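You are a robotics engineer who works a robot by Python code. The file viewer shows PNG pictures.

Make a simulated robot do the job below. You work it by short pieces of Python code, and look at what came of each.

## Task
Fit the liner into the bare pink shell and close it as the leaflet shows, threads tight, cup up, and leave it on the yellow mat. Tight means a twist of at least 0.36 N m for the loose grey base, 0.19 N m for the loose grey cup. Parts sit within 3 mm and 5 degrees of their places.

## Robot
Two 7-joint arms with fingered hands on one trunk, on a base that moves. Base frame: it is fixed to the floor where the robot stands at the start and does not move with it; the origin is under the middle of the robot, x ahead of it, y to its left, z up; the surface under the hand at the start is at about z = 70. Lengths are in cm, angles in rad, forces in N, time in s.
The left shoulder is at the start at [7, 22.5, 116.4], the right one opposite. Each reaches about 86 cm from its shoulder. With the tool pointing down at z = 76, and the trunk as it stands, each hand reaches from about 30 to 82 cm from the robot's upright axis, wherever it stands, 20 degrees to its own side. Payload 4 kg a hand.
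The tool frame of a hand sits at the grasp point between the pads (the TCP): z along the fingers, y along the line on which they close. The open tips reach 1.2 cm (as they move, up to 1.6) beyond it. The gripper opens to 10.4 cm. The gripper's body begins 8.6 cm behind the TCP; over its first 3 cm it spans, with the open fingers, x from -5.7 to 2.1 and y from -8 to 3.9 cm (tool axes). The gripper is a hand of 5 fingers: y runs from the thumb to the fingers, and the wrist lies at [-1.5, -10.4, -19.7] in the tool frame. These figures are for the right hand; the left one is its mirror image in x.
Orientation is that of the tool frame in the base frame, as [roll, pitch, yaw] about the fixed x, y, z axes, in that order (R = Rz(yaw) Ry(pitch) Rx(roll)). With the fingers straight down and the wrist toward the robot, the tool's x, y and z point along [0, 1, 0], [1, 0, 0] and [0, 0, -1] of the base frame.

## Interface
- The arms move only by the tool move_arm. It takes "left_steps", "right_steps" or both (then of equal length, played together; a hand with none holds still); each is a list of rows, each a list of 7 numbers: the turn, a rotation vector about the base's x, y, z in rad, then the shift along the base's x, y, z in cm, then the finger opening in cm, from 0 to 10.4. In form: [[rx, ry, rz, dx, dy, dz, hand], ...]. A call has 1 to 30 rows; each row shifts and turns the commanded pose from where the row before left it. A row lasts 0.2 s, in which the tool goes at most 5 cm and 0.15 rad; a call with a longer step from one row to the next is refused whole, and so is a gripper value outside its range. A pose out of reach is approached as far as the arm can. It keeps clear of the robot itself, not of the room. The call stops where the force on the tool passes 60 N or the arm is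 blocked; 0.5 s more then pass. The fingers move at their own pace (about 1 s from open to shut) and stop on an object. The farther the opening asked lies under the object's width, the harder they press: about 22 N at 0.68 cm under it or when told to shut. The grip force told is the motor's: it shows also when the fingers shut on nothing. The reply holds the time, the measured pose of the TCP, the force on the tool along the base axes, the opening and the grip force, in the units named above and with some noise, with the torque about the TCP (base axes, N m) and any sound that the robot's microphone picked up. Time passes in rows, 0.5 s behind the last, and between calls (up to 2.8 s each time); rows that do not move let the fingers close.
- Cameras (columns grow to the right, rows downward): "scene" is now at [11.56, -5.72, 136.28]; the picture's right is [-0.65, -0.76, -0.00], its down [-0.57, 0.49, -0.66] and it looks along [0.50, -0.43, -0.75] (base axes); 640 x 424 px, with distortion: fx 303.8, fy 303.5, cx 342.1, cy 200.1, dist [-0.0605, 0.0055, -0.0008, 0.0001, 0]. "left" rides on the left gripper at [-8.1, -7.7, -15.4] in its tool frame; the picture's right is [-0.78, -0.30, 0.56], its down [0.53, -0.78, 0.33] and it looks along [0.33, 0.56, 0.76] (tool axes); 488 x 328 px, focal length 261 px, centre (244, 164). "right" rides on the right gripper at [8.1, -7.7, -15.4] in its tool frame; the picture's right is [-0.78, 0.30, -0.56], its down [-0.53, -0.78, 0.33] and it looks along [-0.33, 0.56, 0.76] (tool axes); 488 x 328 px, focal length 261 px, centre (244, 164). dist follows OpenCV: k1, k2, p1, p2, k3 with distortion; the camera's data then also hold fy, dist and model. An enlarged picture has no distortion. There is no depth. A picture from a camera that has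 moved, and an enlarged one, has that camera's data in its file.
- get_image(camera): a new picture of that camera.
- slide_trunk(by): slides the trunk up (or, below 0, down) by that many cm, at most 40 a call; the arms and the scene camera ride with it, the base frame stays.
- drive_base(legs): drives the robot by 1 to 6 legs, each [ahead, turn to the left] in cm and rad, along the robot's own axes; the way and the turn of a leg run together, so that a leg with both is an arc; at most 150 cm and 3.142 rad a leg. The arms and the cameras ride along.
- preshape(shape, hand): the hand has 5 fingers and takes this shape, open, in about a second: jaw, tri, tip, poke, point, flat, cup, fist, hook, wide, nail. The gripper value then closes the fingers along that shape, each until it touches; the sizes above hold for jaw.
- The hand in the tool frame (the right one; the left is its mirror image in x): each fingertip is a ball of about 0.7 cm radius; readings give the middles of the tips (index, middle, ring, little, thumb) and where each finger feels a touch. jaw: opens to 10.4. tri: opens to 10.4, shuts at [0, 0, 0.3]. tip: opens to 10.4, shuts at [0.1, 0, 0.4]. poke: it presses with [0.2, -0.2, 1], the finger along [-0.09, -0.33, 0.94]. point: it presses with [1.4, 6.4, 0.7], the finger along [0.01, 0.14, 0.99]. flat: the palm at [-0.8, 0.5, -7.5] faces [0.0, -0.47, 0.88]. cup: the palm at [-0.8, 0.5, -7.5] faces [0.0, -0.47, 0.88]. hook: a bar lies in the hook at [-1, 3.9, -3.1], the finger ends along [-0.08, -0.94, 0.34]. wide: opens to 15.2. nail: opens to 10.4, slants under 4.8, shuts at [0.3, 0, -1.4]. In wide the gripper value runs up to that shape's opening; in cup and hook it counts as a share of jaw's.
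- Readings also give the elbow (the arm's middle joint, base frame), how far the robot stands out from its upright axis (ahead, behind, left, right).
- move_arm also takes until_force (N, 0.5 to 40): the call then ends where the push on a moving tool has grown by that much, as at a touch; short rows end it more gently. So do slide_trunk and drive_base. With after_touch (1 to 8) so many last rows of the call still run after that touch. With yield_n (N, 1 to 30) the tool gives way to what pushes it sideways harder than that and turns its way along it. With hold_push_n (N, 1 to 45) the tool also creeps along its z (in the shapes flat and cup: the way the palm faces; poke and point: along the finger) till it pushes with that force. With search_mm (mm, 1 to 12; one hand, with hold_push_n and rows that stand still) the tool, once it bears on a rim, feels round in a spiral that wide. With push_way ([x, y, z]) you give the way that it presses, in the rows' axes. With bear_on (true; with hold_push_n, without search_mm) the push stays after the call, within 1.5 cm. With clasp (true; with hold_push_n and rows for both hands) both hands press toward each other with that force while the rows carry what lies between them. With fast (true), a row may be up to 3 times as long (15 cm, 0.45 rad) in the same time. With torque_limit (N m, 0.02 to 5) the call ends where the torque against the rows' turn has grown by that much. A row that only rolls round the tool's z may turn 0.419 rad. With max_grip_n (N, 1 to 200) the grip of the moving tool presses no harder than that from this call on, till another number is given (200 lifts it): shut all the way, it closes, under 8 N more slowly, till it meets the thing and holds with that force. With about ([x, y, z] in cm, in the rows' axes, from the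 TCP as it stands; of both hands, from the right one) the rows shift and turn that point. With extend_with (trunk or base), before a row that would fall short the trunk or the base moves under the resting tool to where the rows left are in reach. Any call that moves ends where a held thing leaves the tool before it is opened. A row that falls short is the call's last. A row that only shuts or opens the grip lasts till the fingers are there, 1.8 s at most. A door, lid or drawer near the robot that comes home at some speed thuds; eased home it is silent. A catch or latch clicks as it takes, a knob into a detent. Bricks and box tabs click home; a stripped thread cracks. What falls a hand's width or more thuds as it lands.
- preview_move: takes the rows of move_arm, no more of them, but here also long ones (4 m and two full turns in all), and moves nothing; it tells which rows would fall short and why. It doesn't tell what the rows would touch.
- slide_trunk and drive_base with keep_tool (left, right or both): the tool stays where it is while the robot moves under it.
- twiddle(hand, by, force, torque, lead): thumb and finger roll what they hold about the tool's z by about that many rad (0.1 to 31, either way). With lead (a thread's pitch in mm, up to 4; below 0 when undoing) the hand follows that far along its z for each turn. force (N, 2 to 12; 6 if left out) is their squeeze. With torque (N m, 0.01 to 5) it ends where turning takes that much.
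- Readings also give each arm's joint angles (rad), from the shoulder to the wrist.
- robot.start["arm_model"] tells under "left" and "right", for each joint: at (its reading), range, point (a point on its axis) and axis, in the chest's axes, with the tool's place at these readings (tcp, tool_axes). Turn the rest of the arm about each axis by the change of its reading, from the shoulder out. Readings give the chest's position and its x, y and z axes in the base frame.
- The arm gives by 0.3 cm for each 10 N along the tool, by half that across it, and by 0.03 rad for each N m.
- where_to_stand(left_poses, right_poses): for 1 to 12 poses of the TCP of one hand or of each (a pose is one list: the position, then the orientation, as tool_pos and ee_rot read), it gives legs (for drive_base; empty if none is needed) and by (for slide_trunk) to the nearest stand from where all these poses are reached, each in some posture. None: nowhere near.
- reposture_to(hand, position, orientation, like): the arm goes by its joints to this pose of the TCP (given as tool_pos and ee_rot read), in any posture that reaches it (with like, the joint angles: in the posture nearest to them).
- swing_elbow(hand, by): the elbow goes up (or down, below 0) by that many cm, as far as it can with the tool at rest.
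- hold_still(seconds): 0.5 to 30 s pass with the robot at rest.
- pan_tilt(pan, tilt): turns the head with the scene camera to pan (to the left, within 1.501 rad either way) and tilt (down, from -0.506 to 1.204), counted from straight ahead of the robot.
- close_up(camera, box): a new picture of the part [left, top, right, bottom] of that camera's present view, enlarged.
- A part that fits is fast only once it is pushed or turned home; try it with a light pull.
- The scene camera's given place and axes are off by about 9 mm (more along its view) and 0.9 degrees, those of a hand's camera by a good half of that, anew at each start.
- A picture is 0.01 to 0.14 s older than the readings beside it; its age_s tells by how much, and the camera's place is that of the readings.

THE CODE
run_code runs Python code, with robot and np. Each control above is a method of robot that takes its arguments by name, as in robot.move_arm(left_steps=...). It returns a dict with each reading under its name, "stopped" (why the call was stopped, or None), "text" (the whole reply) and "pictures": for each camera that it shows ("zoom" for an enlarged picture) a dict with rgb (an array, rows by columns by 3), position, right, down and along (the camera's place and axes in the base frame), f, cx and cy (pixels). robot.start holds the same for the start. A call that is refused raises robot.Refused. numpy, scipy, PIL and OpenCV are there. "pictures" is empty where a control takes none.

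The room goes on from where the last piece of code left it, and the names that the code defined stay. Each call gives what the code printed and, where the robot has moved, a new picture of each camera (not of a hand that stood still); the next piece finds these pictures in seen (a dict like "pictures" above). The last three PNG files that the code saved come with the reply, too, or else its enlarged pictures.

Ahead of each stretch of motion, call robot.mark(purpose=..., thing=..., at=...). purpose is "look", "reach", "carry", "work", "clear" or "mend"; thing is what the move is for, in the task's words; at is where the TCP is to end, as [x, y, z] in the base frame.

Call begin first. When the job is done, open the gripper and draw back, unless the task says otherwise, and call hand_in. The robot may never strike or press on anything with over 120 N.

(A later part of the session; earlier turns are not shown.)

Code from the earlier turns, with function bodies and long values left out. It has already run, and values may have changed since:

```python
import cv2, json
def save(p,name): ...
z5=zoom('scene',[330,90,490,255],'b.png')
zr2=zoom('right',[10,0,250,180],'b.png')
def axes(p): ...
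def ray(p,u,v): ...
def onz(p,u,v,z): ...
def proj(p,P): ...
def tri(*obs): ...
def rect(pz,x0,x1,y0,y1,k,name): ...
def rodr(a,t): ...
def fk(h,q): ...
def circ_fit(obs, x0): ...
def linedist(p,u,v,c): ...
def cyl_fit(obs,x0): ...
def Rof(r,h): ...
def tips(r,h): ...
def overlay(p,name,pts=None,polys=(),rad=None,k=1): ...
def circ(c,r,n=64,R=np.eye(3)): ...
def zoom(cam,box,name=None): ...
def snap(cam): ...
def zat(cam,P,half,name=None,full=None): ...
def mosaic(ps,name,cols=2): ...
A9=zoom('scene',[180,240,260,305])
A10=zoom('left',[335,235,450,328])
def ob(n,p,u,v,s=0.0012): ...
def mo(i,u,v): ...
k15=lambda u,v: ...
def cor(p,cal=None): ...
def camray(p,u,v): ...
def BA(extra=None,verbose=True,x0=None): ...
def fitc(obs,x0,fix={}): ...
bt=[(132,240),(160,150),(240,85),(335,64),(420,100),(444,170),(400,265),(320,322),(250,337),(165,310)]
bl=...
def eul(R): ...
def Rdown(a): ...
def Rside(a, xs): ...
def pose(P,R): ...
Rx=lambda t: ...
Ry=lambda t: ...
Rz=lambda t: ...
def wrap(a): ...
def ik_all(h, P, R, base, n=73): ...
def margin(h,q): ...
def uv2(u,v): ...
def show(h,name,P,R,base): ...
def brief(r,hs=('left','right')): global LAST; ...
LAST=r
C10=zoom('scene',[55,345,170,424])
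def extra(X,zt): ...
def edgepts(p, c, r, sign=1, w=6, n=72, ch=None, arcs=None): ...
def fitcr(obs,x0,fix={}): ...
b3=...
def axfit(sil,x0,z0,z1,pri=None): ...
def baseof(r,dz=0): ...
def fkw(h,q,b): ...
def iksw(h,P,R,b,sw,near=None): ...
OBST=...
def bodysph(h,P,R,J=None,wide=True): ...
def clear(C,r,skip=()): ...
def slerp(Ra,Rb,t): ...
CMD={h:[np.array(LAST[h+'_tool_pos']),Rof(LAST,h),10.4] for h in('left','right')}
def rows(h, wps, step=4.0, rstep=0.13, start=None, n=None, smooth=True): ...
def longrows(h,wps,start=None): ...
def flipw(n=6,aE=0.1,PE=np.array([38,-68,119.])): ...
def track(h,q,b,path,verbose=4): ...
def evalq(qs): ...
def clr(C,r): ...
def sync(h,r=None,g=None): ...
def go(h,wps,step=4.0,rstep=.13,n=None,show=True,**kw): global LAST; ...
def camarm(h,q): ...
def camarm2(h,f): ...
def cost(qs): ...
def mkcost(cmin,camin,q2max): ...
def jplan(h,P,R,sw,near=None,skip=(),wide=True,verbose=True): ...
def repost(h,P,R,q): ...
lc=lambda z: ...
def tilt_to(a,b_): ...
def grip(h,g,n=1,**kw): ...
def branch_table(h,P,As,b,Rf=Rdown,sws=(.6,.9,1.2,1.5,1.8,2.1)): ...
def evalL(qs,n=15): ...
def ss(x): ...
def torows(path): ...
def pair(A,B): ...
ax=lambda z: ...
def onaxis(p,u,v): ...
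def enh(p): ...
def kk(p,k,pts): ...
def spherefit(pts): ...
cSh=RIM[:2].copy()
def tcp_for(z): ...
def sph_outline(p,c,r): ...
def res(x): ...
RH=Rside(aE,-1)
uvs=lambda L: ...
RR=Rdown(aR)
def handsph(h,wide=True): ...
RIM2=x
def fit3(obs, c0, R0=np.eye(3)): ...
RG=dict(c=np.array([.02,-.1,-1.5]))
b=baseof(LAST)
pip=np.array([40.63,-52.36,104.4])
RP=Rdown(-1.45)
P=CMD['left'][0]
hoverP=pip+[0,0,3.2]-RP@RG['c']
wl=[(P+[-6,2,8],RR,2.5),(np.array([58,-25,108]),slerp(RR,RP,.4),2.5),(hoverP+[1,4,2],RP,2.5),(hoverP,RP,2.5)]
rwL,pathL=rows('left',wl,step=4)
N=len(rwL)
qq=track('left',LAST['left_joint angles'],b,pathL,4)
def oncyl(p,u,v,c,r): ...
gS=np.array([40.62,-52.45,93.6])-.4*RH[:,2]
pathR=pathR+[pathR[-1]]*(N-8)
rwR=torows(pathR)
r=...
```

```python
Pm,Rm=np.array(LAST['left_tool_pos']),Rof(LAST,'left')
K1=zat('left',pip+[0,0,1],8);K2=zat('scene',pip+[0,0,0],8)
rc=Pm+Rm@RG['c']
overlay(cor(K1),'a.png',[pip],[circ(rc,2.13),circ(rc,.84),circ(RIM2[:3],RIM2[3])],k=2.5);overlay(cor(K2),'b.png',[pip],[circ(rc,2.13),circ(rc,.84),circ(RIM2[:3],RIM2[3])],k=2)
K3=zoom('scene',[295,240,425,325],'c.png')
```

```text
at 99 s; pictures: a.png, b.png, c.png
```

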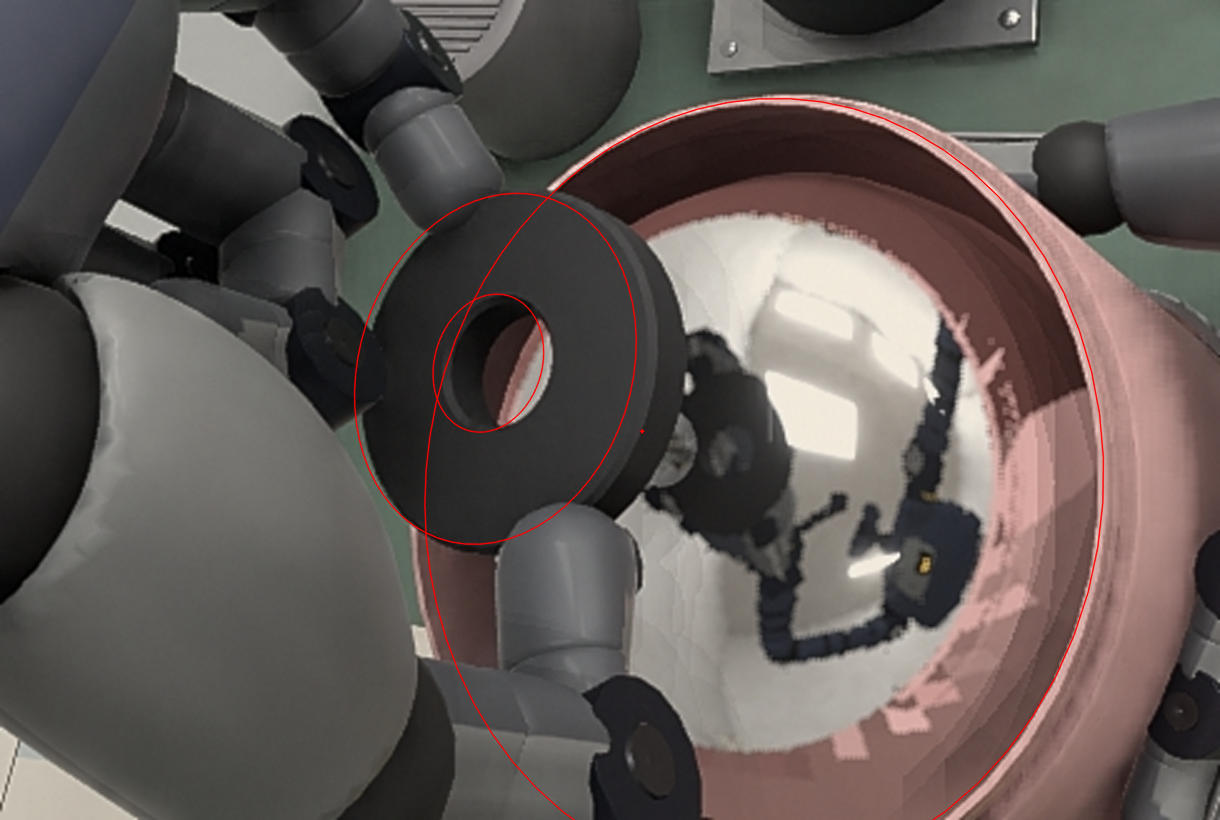

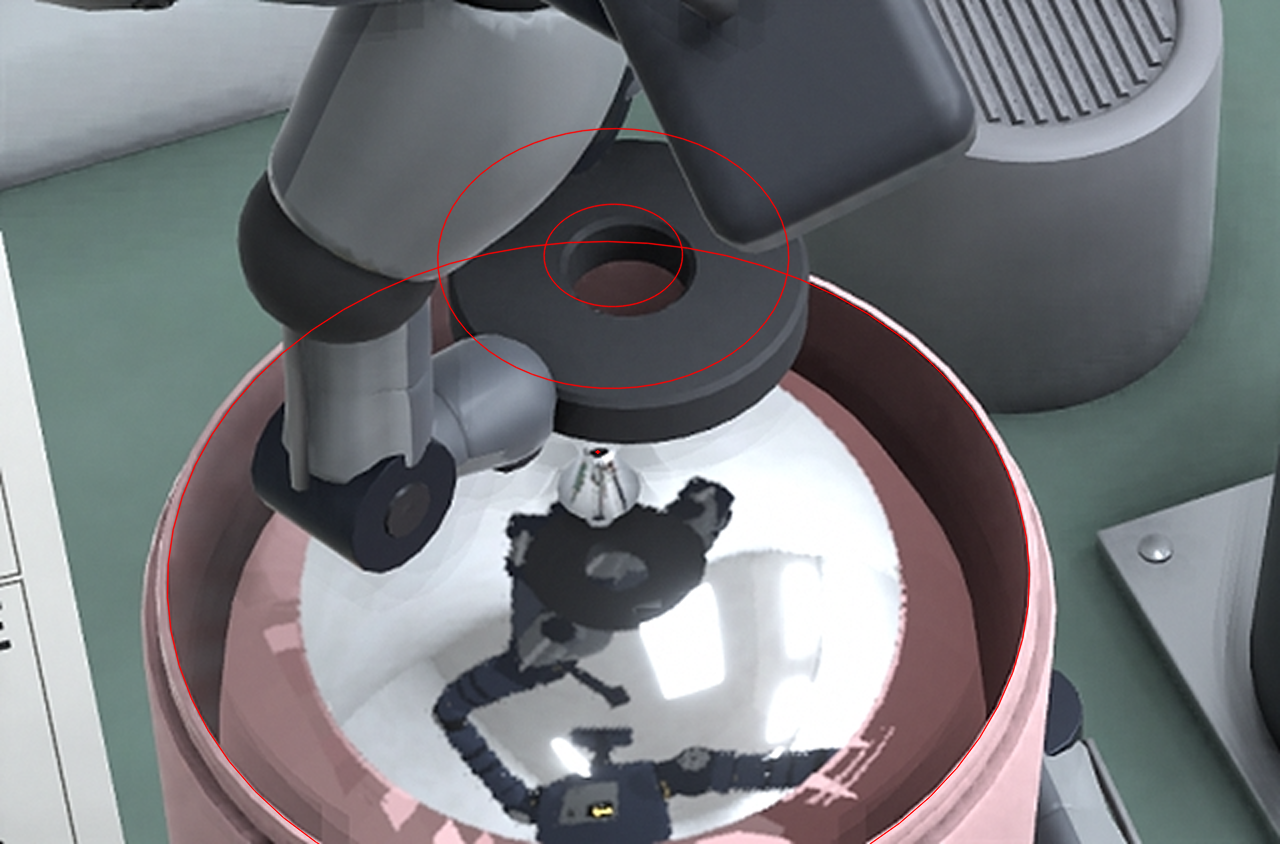

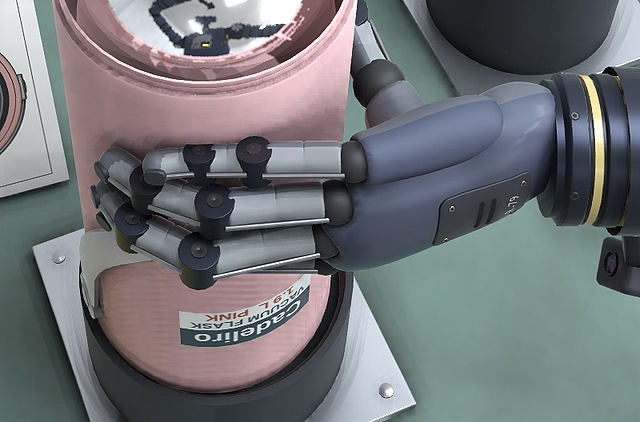

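```python
rc,e=tri(*[(cor(p),u,v) for p,u,v in kk(K1,2.5,[(496,365)])+kk(K2,2,[(627,267)])]);print('ring',rc,e,Rm.T@(rc-Pm))
print('pip',onz(cor(K2),299,225.5,104.42))
d=pip-rc;d[2]=0;print(d)
P=CMD['left'][0]
go('left',[(P+d+[0,0,-1.8],RP,2.5)],step=.8)
Pm,Rm=np.array(LAST['left_tool_pos']),Rof(LAST,'left')
K1=zat('left',pip+[0,0,.5],4.5,'a.png');K2=zat('scene',pip+[0,0,.5],4.5,'b.png')
```

```text
ring [ 40.02 -52.28 108.49] [0.06, 0.06] [-0.54 -0.58 -2.15]
pip [ 40.61 -52.36 104.42]
[ 0.61 -0.08  0.  ]
  > left joints allow a turn about the tool's z of: [1.745, -1.571]
left pos [41.16, -52.69, 104.5] rot [-3.141, -0.002, 0.121] F [1.1, 0.6, 0.4] T [-0.03, 0.03, -0.03] w 3.76 g 4.9
   q [1.749, 0.07, -1.826, 1.641, 1.333, -0.77, 0.677] E [49.52, -13.42, 131.67] {'left_shape': 'nail', 'left_fingertips': [[-0.15, 2.61, -1.43], [0.93, -0.16, -5.7], [2.51, -0.47, -6.43], [3.67, -0.61, -6.95], [-0.2, -2.65, -1.49]], 'left_touch': [[-0.13, 2.09, -1.34], None, None, None, [-0.15, -2.06, -1.39]], "left joints allow a turn about the tool's z of": [1.745, -1.571]}
t 99.6 base [4.56, -19.15, -0.386] chest [4.3, -19.27, 126.17]
at 100 s; pictures: scene, left, a.png, b.png
```

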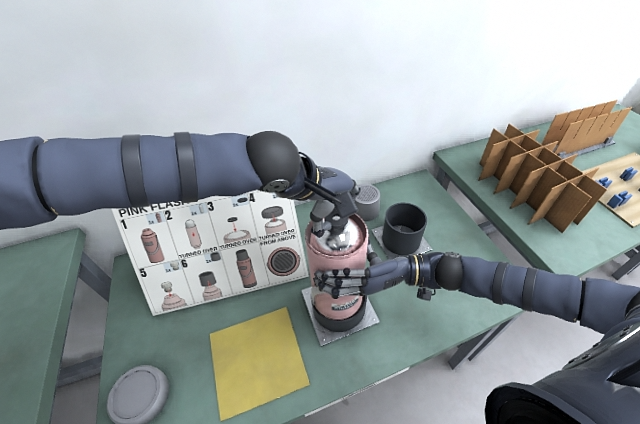

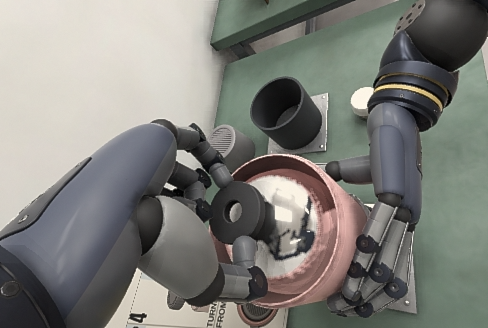

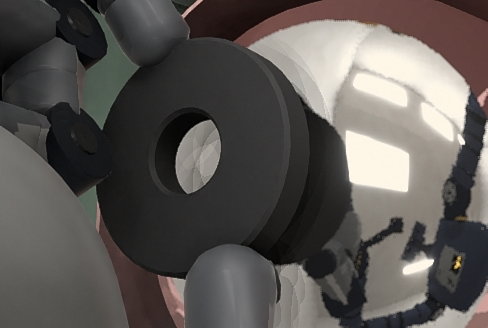

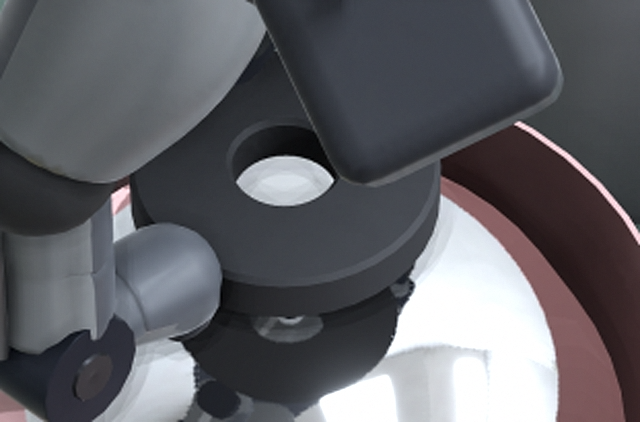

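```python
zr_=Pm[2]+1.5
a=fitcr([(K1,[(148,160),(160,122),(195,100),(217,112),(222,145),(208,182),(178,202),(155,190)])],[41,-52.7,zr_,.84],{2:zr_})
a2=fitcr([(K1,[(205,39),(255,60),(281,125),(272,195),(245,243),(170,275),(120,243),(97,175),(115,100)])],[41,-52.7,zr_,2.13],{2:zr_})
c=fitcr([(K2,[(225,165),(240,132),(280,118),(330,190),(285,208),(243,195)])],[41,-52.7,zr_,.84],{2:zr_})
c2=fitcr([(K2,[(132,170),(432,165),(400,232),(340,268),(280,277),(230,272)])],[41,-52.7,zr_,2.13],{2:zr_})
print(a,a2,c,c2,Pm)
Kz1=zat('left',pip,9);Kz2=zat('scene',pip,8)
for q in(Kz1,Kz2):
    x=RIM2.copy()
    for it in range(2):x,e=fitcr([(q,edgepts(q,x[:3],x[3],1,4))],x,{2:RIM2[2]})
    print('rim',x,e)
```

```text
(array([ 41.08, -52.69, 106.  ,   0.88]), 0.036) (array([ 41.05, -52.7 , 106.  ,   2.14]), 0.014) (array([ 40.95, -52.62, 106.  ,   0.83]), 0.006) (array([ 40.98, -52.61, 106.  ,   2.1 ]), 0.007) [ 41.16 -52.69 104.5 ]
rim [ 40.71 -52.4  102.27   5.66] 0.015
rim [ 40.65 -52.37 102.27   5.6 ] 0.009
at 100 s; pictures: 201_zoom.png, 203_zoom.png
```

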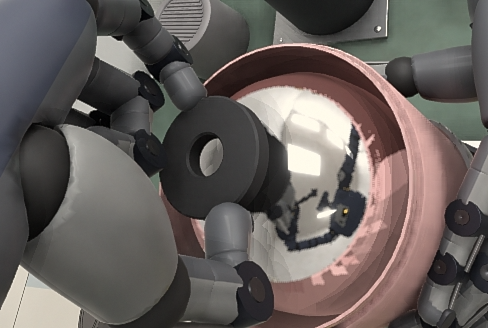

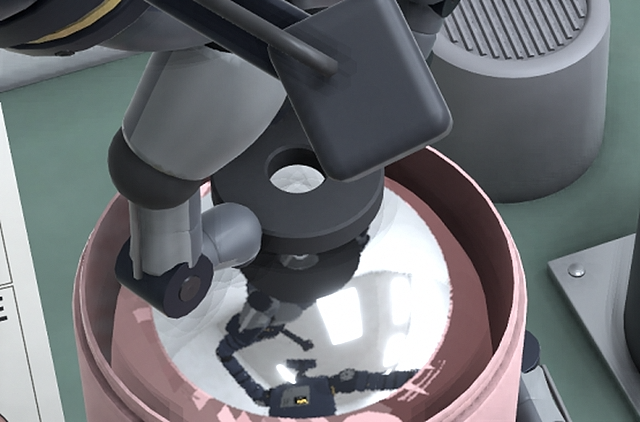

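```python
P=CMD['left'][0]+[-.35,.27,0]
go('left',[(P+[0,0,-.4],RP,2.5)],n=2,show=False)
go('left',[(P+[0,0,-2.3],RP,2.5)],step=.22,until_force=1.5)
K1=zat('left',pip+[0,0,0],4.5,'a.png');K2=zat('scene',pip+[0,0,0],4.5,'b.png')
```

```text
STOPPED: stopped in row 7 (left hand): the force on the tool changed by as much as was asked; the commanded pose now lies on the row's line, as far along as the tool got
  > left joints allow a turn about the tool's z of: [1.745, -1.571]
  > stopped in row 7 (left hand): the force on the tool changed by as much as was asked; the commanded pose now lies on the row's line, as far along as the tool got
left pos [40.73, -52.43, 102.96] rot [-3.141, -0.004, 0.121] F [0.0, -0.6, -0.1] T [0.01, 0.0, -0.01] w 3.75 g 4.8
   q [1.744, 0.068, -1.855, 1.658, 1.299, -0.749, 0.719] E [49.55, -13.15, 130.7] {'left_shape': 'nail', 'left_fingertips': [[-0.15, 2.61, -1.43], [0.93, -0.16, -5.7], [2.51, -0.47, -6.43], [3.67, -0.61, -6.95], [-0.2, -2.65, -1.49]], 'left_touch': [[0.02, 2.2, -1.16], None, None, None, [-0.18, -2.25, -1.47]], "left joints allow a turn about the tool's z of": [1.745, -1.571]}
t 102.4 base [4.56, -19.15, -0.386] chest [4.45, -19.32, 125.9]
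at 102 s; pictures: scene, left, a.png, b.png
```

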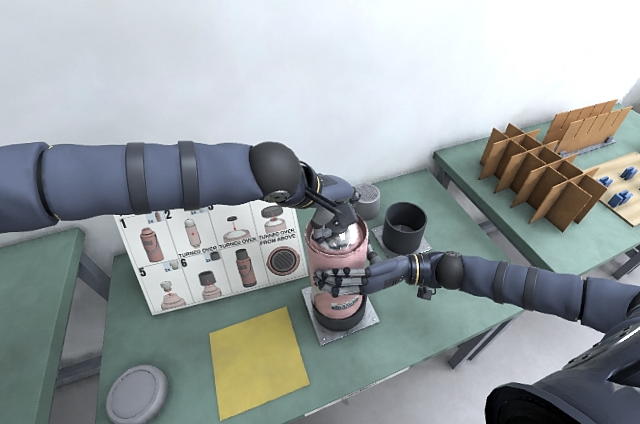

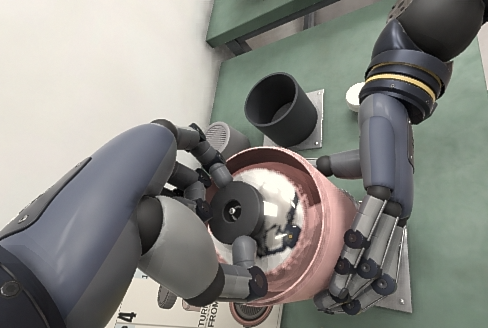

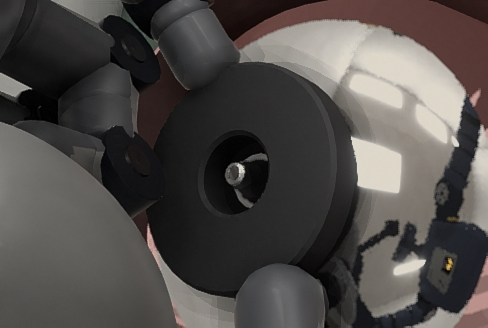

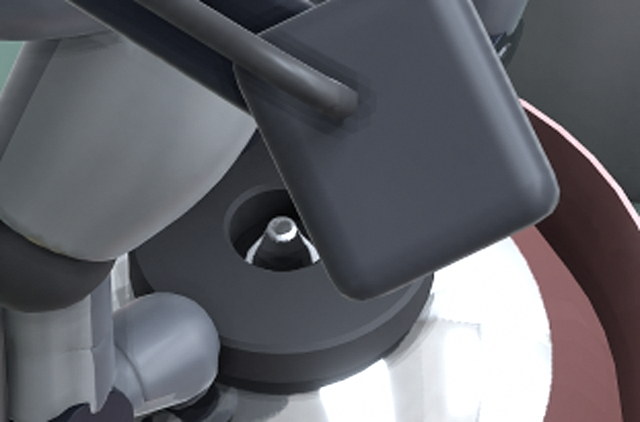

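```python
r=robot.move_arm(left_steps=[[0,0,0,0,0,0,2.5]]*3,hold_push_n=2.5);brief(r);sync('left',g=2.5)
robot.mark(purpose='clear',thing='black ring',at=[41,-50,109])
P=CMD['left'][0]
go('left',[(P+[0,0,.1],RP,5.0)],n=2,show=False)
go('left',[(P+[0,0,3],RP,5.6),(P+[4,12,8],Rdown(-1.2),8)],step=3)
K2=zat('scene',pip+[0,0,-1],8,'a.png');K1=zat('left',np.r_[cSh,98],14,'b.png')
```

```text
> left joints allow a turn about the tool's z of: [1.745, -1.571]
left pos [40.68, -52.34, 102.84] rot [3.141, -0.004, 0.121] F [0.8, -0.2, 1.6] T [0.03, -0.02, -0.02] w 3.76 g 5.3
   q [1.742, 0.068, -1.855, 1.658, 1.295, -0.747, 0.719] E [49.59, -13.48, 130.75] {'left_mean force': [0.62, 0.18, 1.71], 'left_shape': 'nail', 'left_fingertips': [[-0.15, 2.61, -1.43], [0.93, -0.16, -5.7], [2.51, -0.47, -6.43], [3.67, -0.61, -6.95], [-0.2, -2.65, -1.49]], 'left_touch': [[-0.09, 2.09, -1.37], None, None, None, [-0.14, -2.11, -1.48]], "left joints allow a turn about the tool's z of": [1.745, -1.571]}
right pos [40.27, -52.57, 93.65] rot [-0.47, 1.568, -0.366] F [-2.1, 1.0, -0.2] T [-0.12, -0.08, 0.01] w 12.49 g 5.3
   q [0.049, 1.042, -0.698, 1.812, -0.157, 0.656, -0.677] E [-6.32, -69.39, 108.38] {'right_mean force': [-2.17, 1.16, 0.23], 'right_shape': 'wide', 'right_fingertips': [[0.64, 6.76, -0.33], [-1.14, 6.9, -0.26], [-2.64, 6.61, -0.26], [-4.32, 6.22, -2.27], [-0.01, -6.34, -0.2]], 'right_touch': [[1.02, 5.57, -2.99], None, None, [-4.36, 4.79, -3.11], [0.0, -5.76, 0.06]]}
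t 103.5 base [4.56, -19.15, -0.386] chest [4.43, -19.28, 125.9]
  > left joints allow a turn about the tool's z of: [3.491, -2.618]
left pos [44.84, -40.3, 110.69] rot [-3.14, -0.003, 0.368] F [-0.5, -0.5, -0.4] T [0.03, 0.01, -0.03] w 7.97 g 0.0
   q [1.939, 0.443, -1.819, 2.033, 1.312, -0.904, 0.939] E [50.75, -0.35, 136.41] {'left_shape': 'nail', 'left_fingertips': [[-0.01, 4.7, 0.36], [0.92, -0.4, -4.76], [2.5, -0.7, -5.63], [3.66, -0.83, -6.19], [0.0, -4.82, 0.27]], "left joints allow a turn about the tool's z of": [3.491, -2.618]}
t 106.1 base [4.56, -19.15, -0.386] chest [4.34, -19.41, 125.98]
at 106 s; pictures: scene, right, left, a.png, b.png
```

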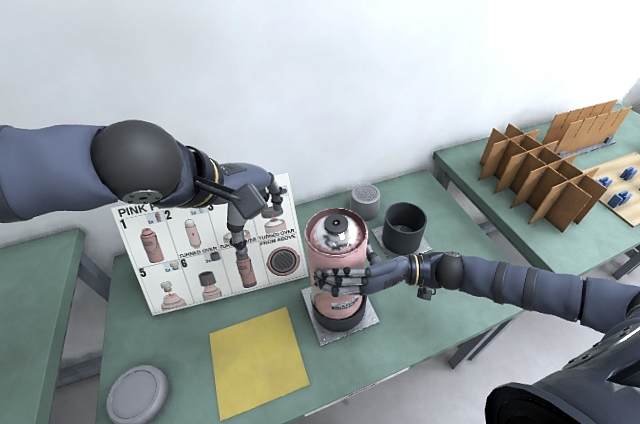

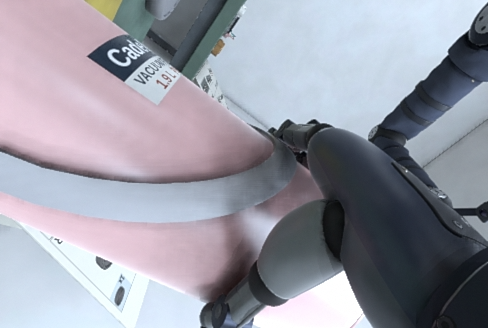

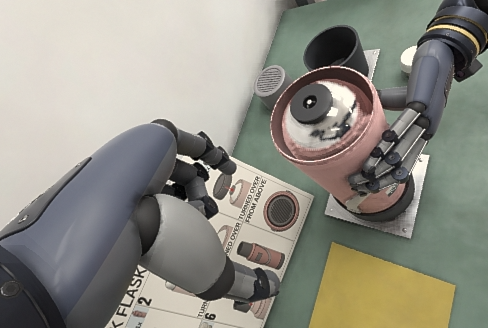

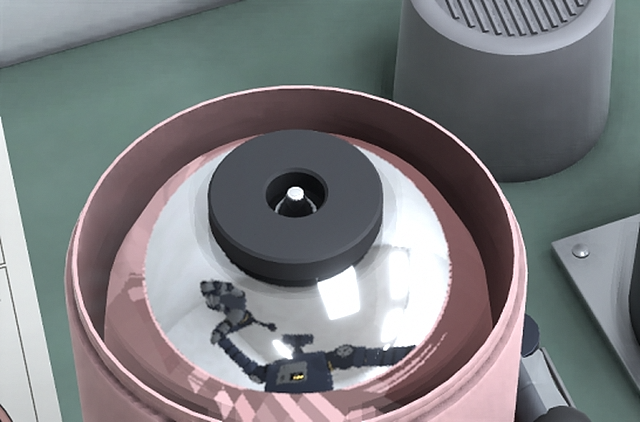

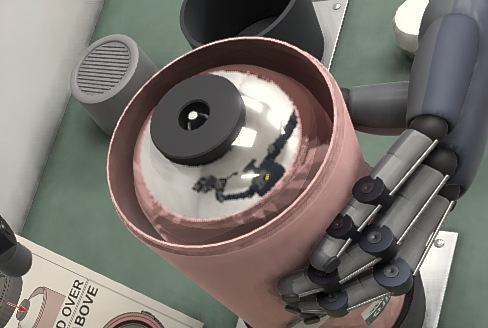

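```python
x,e=fitcr([(A9,bt),(A10,bl),(C10,b3)],[56,-5,73,6]);print('base top',x,e);baseC=x[:3].copy();rBaseTop=x[3]
del OBST['base']
aB=-0.3;RB=Rdown(aB);gB=np.r_[baseC[:2],72.0]-.4*RB[:,0]
robot.mark(purpose='reach',thing='grey base',at=[float(a) for a in gB])
r=robot.preshape(shape='wide',hand='left');LAST=r;CMD['left'][2]=15.2;b=baseof(LAST)
wl=[(np.array([52,-16,98]),slerp(CMD['left'][1],RB,.7),15.2),(gB+[0,0,14],RB,15.2),(gB+[0,0,5],RB,15.2)]
rwL,pathL=rows('left',wl,step=4.5);qq=track('left',LAST['left_joint angles'],b,pathL,4);print([clear(*bodysph('left',*fkw('left',q,b))) for q in qq])
rwR=[[0,0,0,0,0,0,8.0]]*len(rwL)
pv=robot.preview_move(left_steps=rwL,right_steps=rwR)['text'];print(pv)
if 'every row' in pv and min(clear(*bodysph('left',*fkw('left',q,b)))[0] for q in qq)>1.5:
    r=brief(robot.move_arm(left_steps=rwL,right_steps=rwR,max_grip_n=22));CMD['left']=list(pathL[-1]);CMD['right'][2]=8.0
```

```text
base top [55.93 -5.87 73.58  5.46] 0.049
0 [ 1.94  0.44 -1.82  2.03  1.32 -0.91  0.94] err 0.0 E [ 50.62  -0.76 136.69]
4 [ 1.85  0.87 -2.02  2.35  0.89 -1.02  1.3 ] err 0.0 E [ 48.83  12.67 131.42]
8 [ 1.63  1.23 -2.19  2.32  0.47 -0.96  1.47] err 0.0 E [ 42.59  22.25 125.61]
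12 [ 1.23  1.1  -2.22  1.93  0.01 -0.8   1.91] err 0.0 E [ 44.19  19.5  119.31]
[(5.8, 'shell'), (6.1, 'shell'), (9.0, 'shell'), (13.2, 'shell'), (17.7, 'shell'), (21.8, 'leaf'), (21.5, 'leaf'), (20.7, 'leaf'), (19.4, 'leaf'), (18.0, 'leaf'), (15.5, 'table'), (11.4, 'table'), (6.9, 'table')]
every row is in reach
left fingertips at the last pose, as now bent (base frame): [[63.6, -9.4, 78.3], [63.6, -7.6, 78.0], [64.1, -5.7, 78.2], [64.0, -3.9, 79.9], [48.0, -3.8, 78.3]]
right fingertips at the last pose, as now bent (base frame): [[39.3, -45.9, 93.2], [39.5, -45.9, 94.8], [39.5, -46.2, 96.4], [37.5, -46.7, 98.0], [40.9, -59.0, 93.7]]
  > left joints allow a turn about the tool's z of: [5.76, -2.269]
  > right joints allow a turn about the tool's z of: [4.189, -0.698]
left pos [56.21, -6.33, 76.82] rot [-3.138, -0.003, 1.267] F [-0.3, 0.0, -0.1] T [0.01, 0.05, 0.02] w 15.16 g 0.1
   q [1.204, 1.112, -2.161, 1.937, 0.051, -0.803, 1.848] E [43.98, 19.98, 118.31] {'left_shape': 'wide', 'left_fingertips': [[-0.62, 8.26, -1.39], [1.11, 8.3, -1.23], [2.77, 8.35, -1.7], [4.49, 7.78, -3.66], [0.03, -8.26, -1.56]], "left joints allow a turn about the tool's z of": [5.76, -2.269]}
right pos [40.28, -52.65, 93.63] rot [0.265, 1.57, 0.367] F [-2.2, -1.3, -0.4] T [-0.04, -0.03, 0.0] w 12.17 g 5.1
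   q [0.049, 1.056, -0.693, 1.831, -0.152, 0.646, -0.668] E [-6.21, -69.67, 107.87] {'right_shape': 'wide', 'right_fingertips': [[0.66, 6.85, -0.43], [-1.11, 6.78, -0.16], [-2.75, 6.45, -0.24], [-4.35, 6.14, -2.29], [0.0, -6.41, -0.1]], 'right_touch': [[1.04, 5.54, -3.01], None, [-2.7, 5.97, -0.15], [-4.23, 5.54, -2.34], [0.02, -5.83, 0.12]], "right joints allow a turn about the tool's z of": [4.189, -0.698]}
t 109.9 base [4.56, -19.15, -0.386] chest [4.36, -19.27, 125.34]
at 110 s; pictures: scene, left
```

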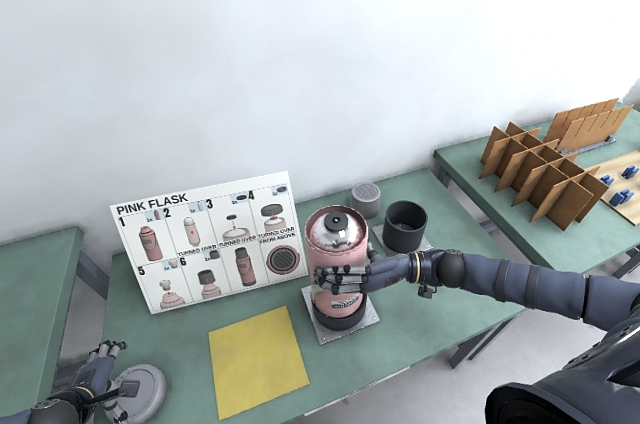

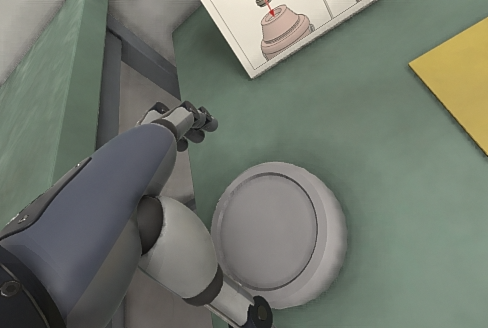

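```python
M1=zoom('left',[185,140,385,328]);M2=zoom('scene',[70,325,200,424]);save(M2,'b.png')
x=np.r_[baseC,4.7]
overlay(cor(M1),'a.png',tips(LAST,'left'),[circ(baseC,5.46),circ(np.r_[baseC[:2],70.1],6.35),circ(np.r_[baseC[:2],73.1],6.2)],rad=.7,k=2.5)
```

```text
at 110 s; pictures: b.png, a.png
```

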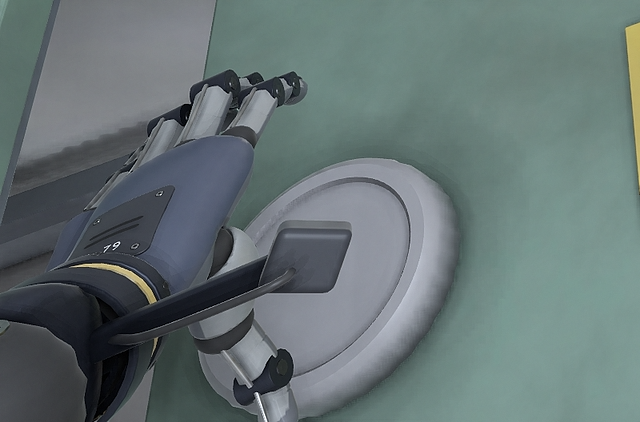

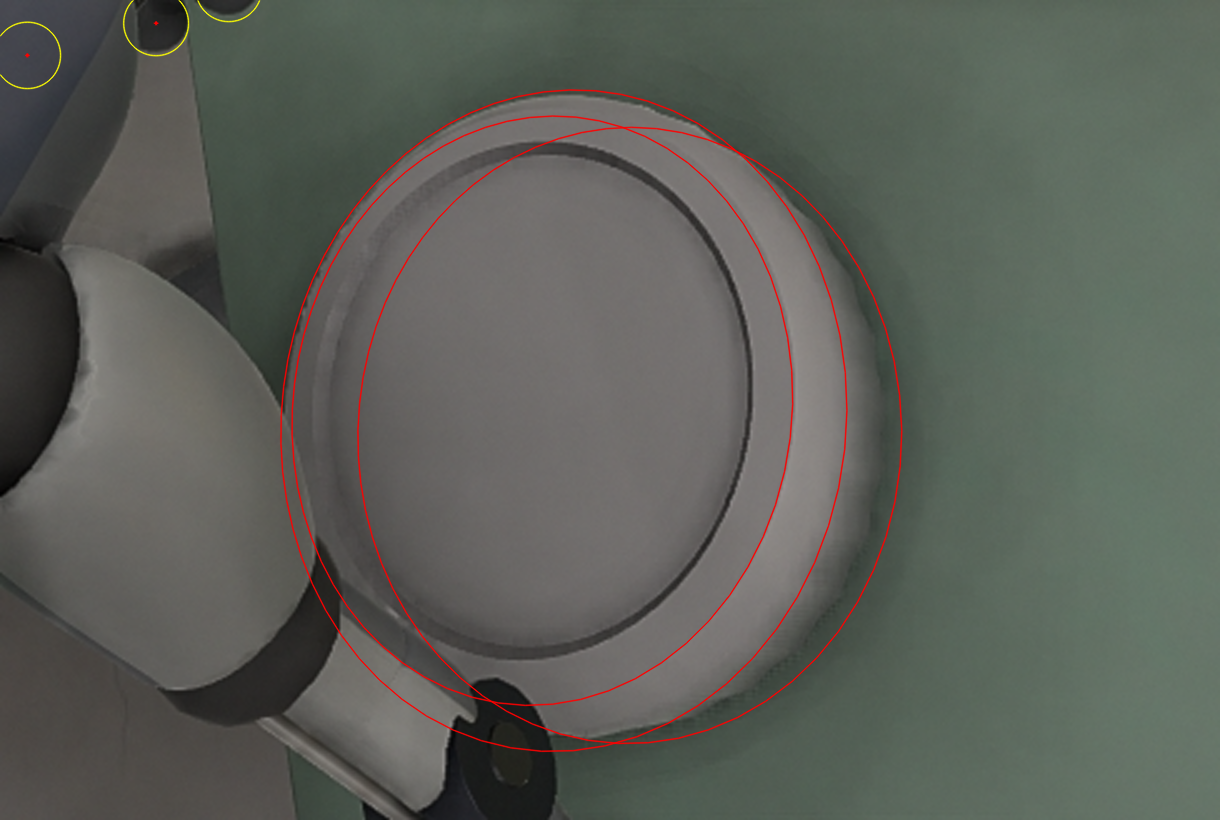

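```python
sync('left',g=15.2);gB=np.r_[baseC[:2],71.75]-.4*RB[:,0]
go('left',[(gB+[0,0,1.5],RB,14.2)],step=1.5,show=False)
go('left',[(gB,RB,13.8)],step=.6,until_force=3)
r=robot.move_arm(left_steps=[[0,0,0,0,0,0,10.5]]*4,max_grip_n=22);CMD['left'][2]=10.5;brief(r)
```

```text
> left joints allow a turn about the tool's z of: [5.76, -2.443]
left pos [55.53, -6.19, 71.88] rot [-3.141, 0.002, 1.272] F [0.4, -0.2, 0.3] T [-0.01, 0.01, -0.01] w 13.84 g 0.0
   q [1.028, 1.018, -2.105, 1.772, -0.093, -0.764, 1.988] E [44.28, 17.72, 115.57] {'left_shape': 'wide', 'left_fingertips': [[-0.62, 7.41, -0.69], [1.13, 7.72, -0.78], [2.65, 7.7, -1.11], [4.41, 7.2, -3.18], [-0.02, -7.32, -0.53]], "left joints allow a turn about the tool's z of": [5.76, -2.443]}
t 112.2 base [4.56, -19.15, -0.386] chest [4.32, -19.24, 126.14]
  > left joints allow a turn about the tool's z of: [5.76, -2.443]
left pos [55.51, -6.23, 72.07] rot [-3.141, 0.004, 1.272] F [-1.3, 0.2, 6.7] T [-0.03, 0.1, 0.05] w 10.97 g 18.7
   q [1.033, 1.021, -2.107, 1.778, -0.089, -0.766, 1.984] E [44.04, 18.44, 115.71] {'left_mean force': [-0.65, 0.55, 3.3], 'left_shape': 'wide', 'left_fingertips': [[-0.56, 6.58, 0.01], [1.09, 6.5, 0.17], [2.7, 6.01, -0.02], [4.26, 5.29, -1.77], [-0.12, -6.62, -0.07]], 'left_touch': [[-0.69, 5.88, -0.81], [1.17, 6.0, 0.18], [2.51, 5.64, -0.15], None, [-0.18, -5.98, -0.83]], "left joints allow a turn about the tool's z of": [5.76, -2.443]}
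right pos [40.24, -52.79, 93.59] rot [-0.919, 1.569, -0.817] F [-2.1, -0.6, 0.3] T [-0.13, -0.04, 0.02] w 11.9 g 6.9
   q [0.047, 1.038, -0.698, 1.805, -0.161, 0.66, -0.677] E [-5.92, -69.23, 108.38] {'right_mean force': [-2.01, -0.72, 0.6], 'right_shape': 'wide', 'right_fingertips': [[0.47, 6.85, -0.26], [-1.05, 6.61, -0.1], [-2.75, 6.45, -0.24], [-4.36, 6.18, -2.19], [0.03, -6.39, -0.14]], 'right_touch': [[0.98, 5.56, -2.85], [-1.12, 6.01, 0.08], [-2.7, 5.94, -0.15], [-4.39, 4.68, -3.04], [-0.03, -5.8, 0.08]]}
t 114.1 base [4.55, -19.15, -0.386] chest [4.22, -19.32, 125.99]
at 114 s; pictures: scene, left
```

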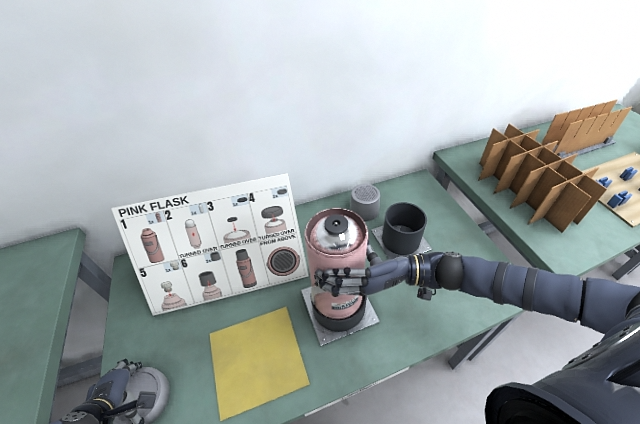

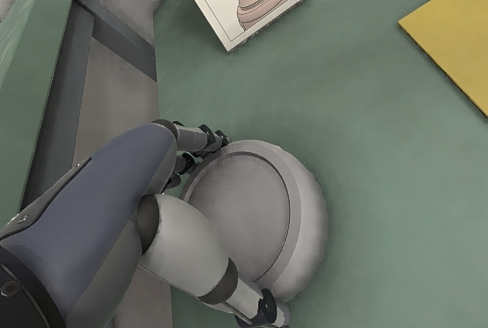

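```python
robot.mark(purpose='carry',thing='grey base',at=[40.6,-52.7,104])
P=CMD['left'][0]
go('left',[(P+[0,0,2],RB,10.5)],step=.8,show=False)
r=go('left',[(P+[0,-1,10],RB,10.5)],step=3,show=False);brief(r)
Pm,Rm=np.array(LAST['left_tool_pos']),Rof(LAST,'left')
M3=zoom('left',[175,125,365,328],'a.png')
```

```text
> left joints allow a turn about the tool's z of: [0.698, -1.92]
left pos [55.52, -7.14, 81.89] rot [-3.141, 0.002, 1.272] F [-0.3, 1.7, -0.7] T [-0.01, 0.01, 0.03] w 11.06 g 17.9
   q [1.285, 1.183, -2.138, 2.075, 0.152, -0.873, 1.747] E [42.99, 21.4, 120.86] {'left_shape': 'wide', 'left_fingertips': [[-0.58, 6.46, 0.02], [1.08, 6.29, 0.32], [2.71, 5.89, 0.05], [4.26, 5.29, -1.77], [-0.07, -6.81, -0.11]], 'left_touch': [[-0.51, 5.7, -0.37], [1.22, 5.75, 0.08], [2.56, 5.35, 0.02], None, [-0.05, -6.24, -0.79]], "left joints allow a turn about the tool's z of": [0.698, -1.92]}
right pos [40.2, -52.84, 93.84] rot [0.265, 1.57, 0.369] F [-2.5, -0.9, 1.7] T [-0.08, -0.02, 0.04] w 11.83 g 10.8
   q [0.047, 1.044, -0.696, 1.812, -0.159, 0.658, -0.675] E [-5.81, -69.33, 108.13] {'right_shape': 'wide', 'right_fingertips': [[0.59, 6.71, -0.17], [-1.07, 6.53, -0.02], [-2.67, 6.38, -0.21], [-4.3, 6.03, -2.13], [-0.02, -6.43, -0.1]], 'right_touch': [[1.01, 5.48, -2.78], [-1.06, 6.05, 0.05], [-2.75, 5.91, -0.12], [-4.42, 4.59, -3.02], [-0.02, -5.75, 0.12]]}
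t 116.5 base [4.56, -19.15, -0.386] chest [4.44, -19.45, 126.0]
at 116 s; pictures: scene, left, a.png
```

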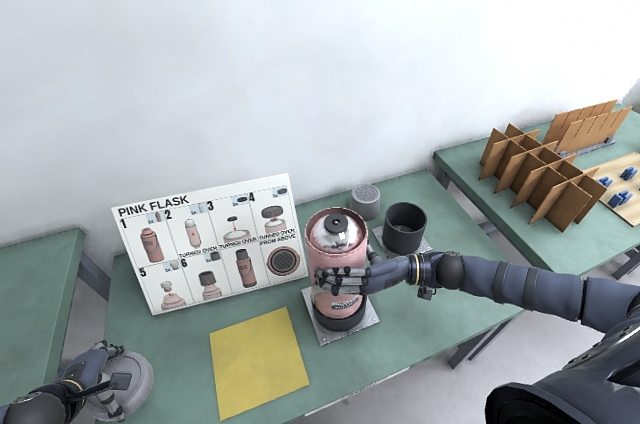

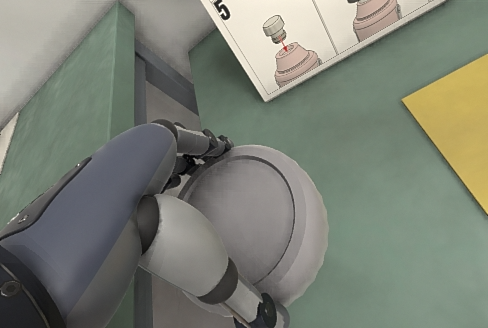

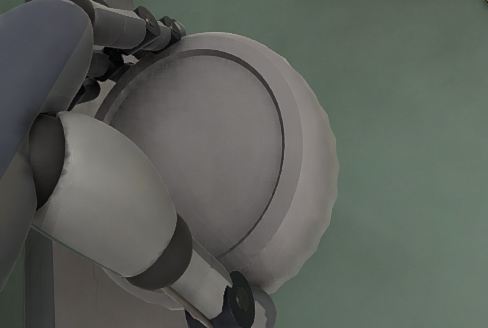

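```python
rr_=fitcr([(M1,uvs(kk(M1,2.5,[(545,142),(660,178),(730,270),(752,390),(720,530),(640,625),(520,660),(313,400),(368,235)])))],[56,-5.9,73.58,4.7],{2:73.58});print(rr_)
rt_=fitcr([(M1,uvs(kk(M1,2.5,[(793,395),(770,260),(700,168),(760,540),(660,665),(560,116)])))],[56,-5.9,73.58,5.4],{2:73.58,0:rr_[0][0],1:rr_[0][1]});print(rt_)
rRec=rr_[0][3];rTop=rt_[0][3]
M4=zoom('left',[170,135,345,300]);save(M4,'b.png')
oB=[(M3,[(200,49),(250,68),(277,105),(285,150),(275,200),(250,235),(222,256),(150,62),(110,110)],rRec,0),(M3,[(303,140),(295,95),(268,55),(292,205),(262,252)],rTop,0)]
c,n,e=fit3(oB,Pm+[0,0,1.4]);print(Rm.T@(c-Pm),Rm.T@n,e)
Rn_=tilt_to([0,0,1],n);overlay(cor(enh(M4)),'a.png',None,[circ(c,rRec,R=Rn_),circ(c,rTop,R=Rn_),circ(c-3.45*n,6.15,R=Rn_)],k=2.5)
```

```text
(array([56.  , -5.89, 73.58,  4.86]), 0.026)
(array([56.  , -5.89, 73.58,  5.52]), 0.031)
[ 0.6   0.03 -0.58] [-0.1  -0.08 -0.99] 0.062
at 116 s; pictures: b.png, a.png
```

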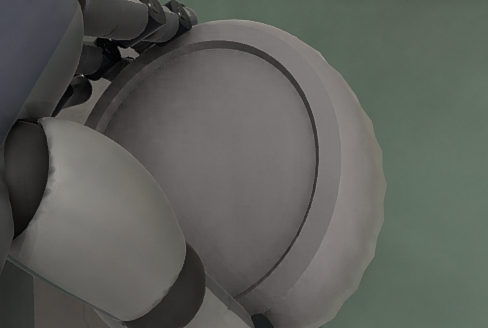

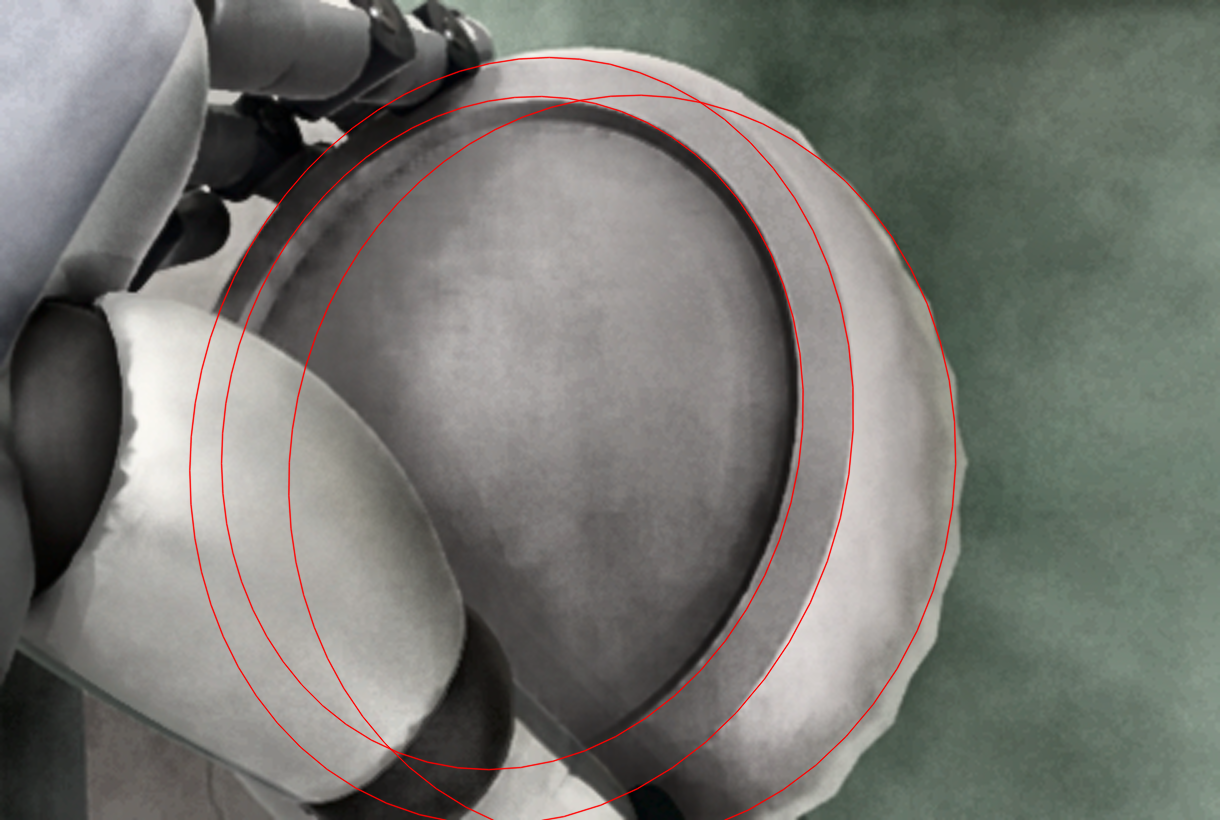

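```python
def snap3(p,c,r,n,sign,w=5,npt=90,keep=None):
    g=cv2.GaussianBlur(p['rgb'].astype(np.float32),(0,0),.9).mean(2);q=cor(p);uv=proj(q,circ(c,r,npt+1,R=tilt_to([0,0,1],n)))[:-1];cc=proj(q,c)[0];out=[]
    tg=np.roll(uv,-1,0)-np.roll(uv,1,0);nn=np.stack([tg[:,1],-tg[:,0]],1);nn/=np.linalg.norm(nn,axis=1)[:,None];nn*=np.sign(((uv-cc)*nn).sum(1))[:,None]
    ts=np.arange(-w,w+.01,.25)
    for a,b_ in zip(uv,nn):
        s=(a+ts[:,None]*b_).astype(np.float32)
        if s.min()<1 or s[:,0].max()>g.shape[1]-2 or s[:,1].max()>g.shape[0]-2 or (keep and not keep(*a)): continue
        v=cv2.remap(g,s[None,:,0],s[None,:,1],cv2.INTER_LINEAR)[0];d=np.gradient(v);d=np.abs(d) if sign==0 else sign*d;i=d.argmax()
        if 0<i<len(ts)-1 and d[i]>.25: out.append(tuple(s[i]))
    return out
M5=zoom('scene',[65,335,175,424]);
pr=uvs(kk(M4,2.5,[(530,100),(620,108),(700,156),(762,238),(793,330),(798,420),(785,520),(745,605),(690,675),(630,725),(420,128),(330,205),(245,330)]))
pt=uvs(kk(M4,2.5,[(853,400),(845,310),(815,230),(770,165),(838,520),(800,620),(750,700)]))
c,n,e=fit3([(M4,pr,rRec,0),(M4,pt,rTop,0)],Pm+[0,0,1.]);print(Rm.T@(c-Pm),Rm.T@n,e)
Rn_=tilt_to([0,0,1],n);cs_=[circ(c,rRec,R=Rn_),circ(c,rTop,R=Rn_),circ(c-3.45*n,6.2,R=Rn_)]
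overlay(cor(enh(M4)),'a.png',tips(LAST,'left'),cs_,rad=.7,k=2.5);overlay(cor(enh(M5)),'b.png',tips(LAST,'left'),cs_,rad=.7,k=2)
```

```text
[ 0.52 -0.09 -0.83] [-0.1  -0.02 -0.99] 0.029
at 116 s; pictures: a.png, b.png
```

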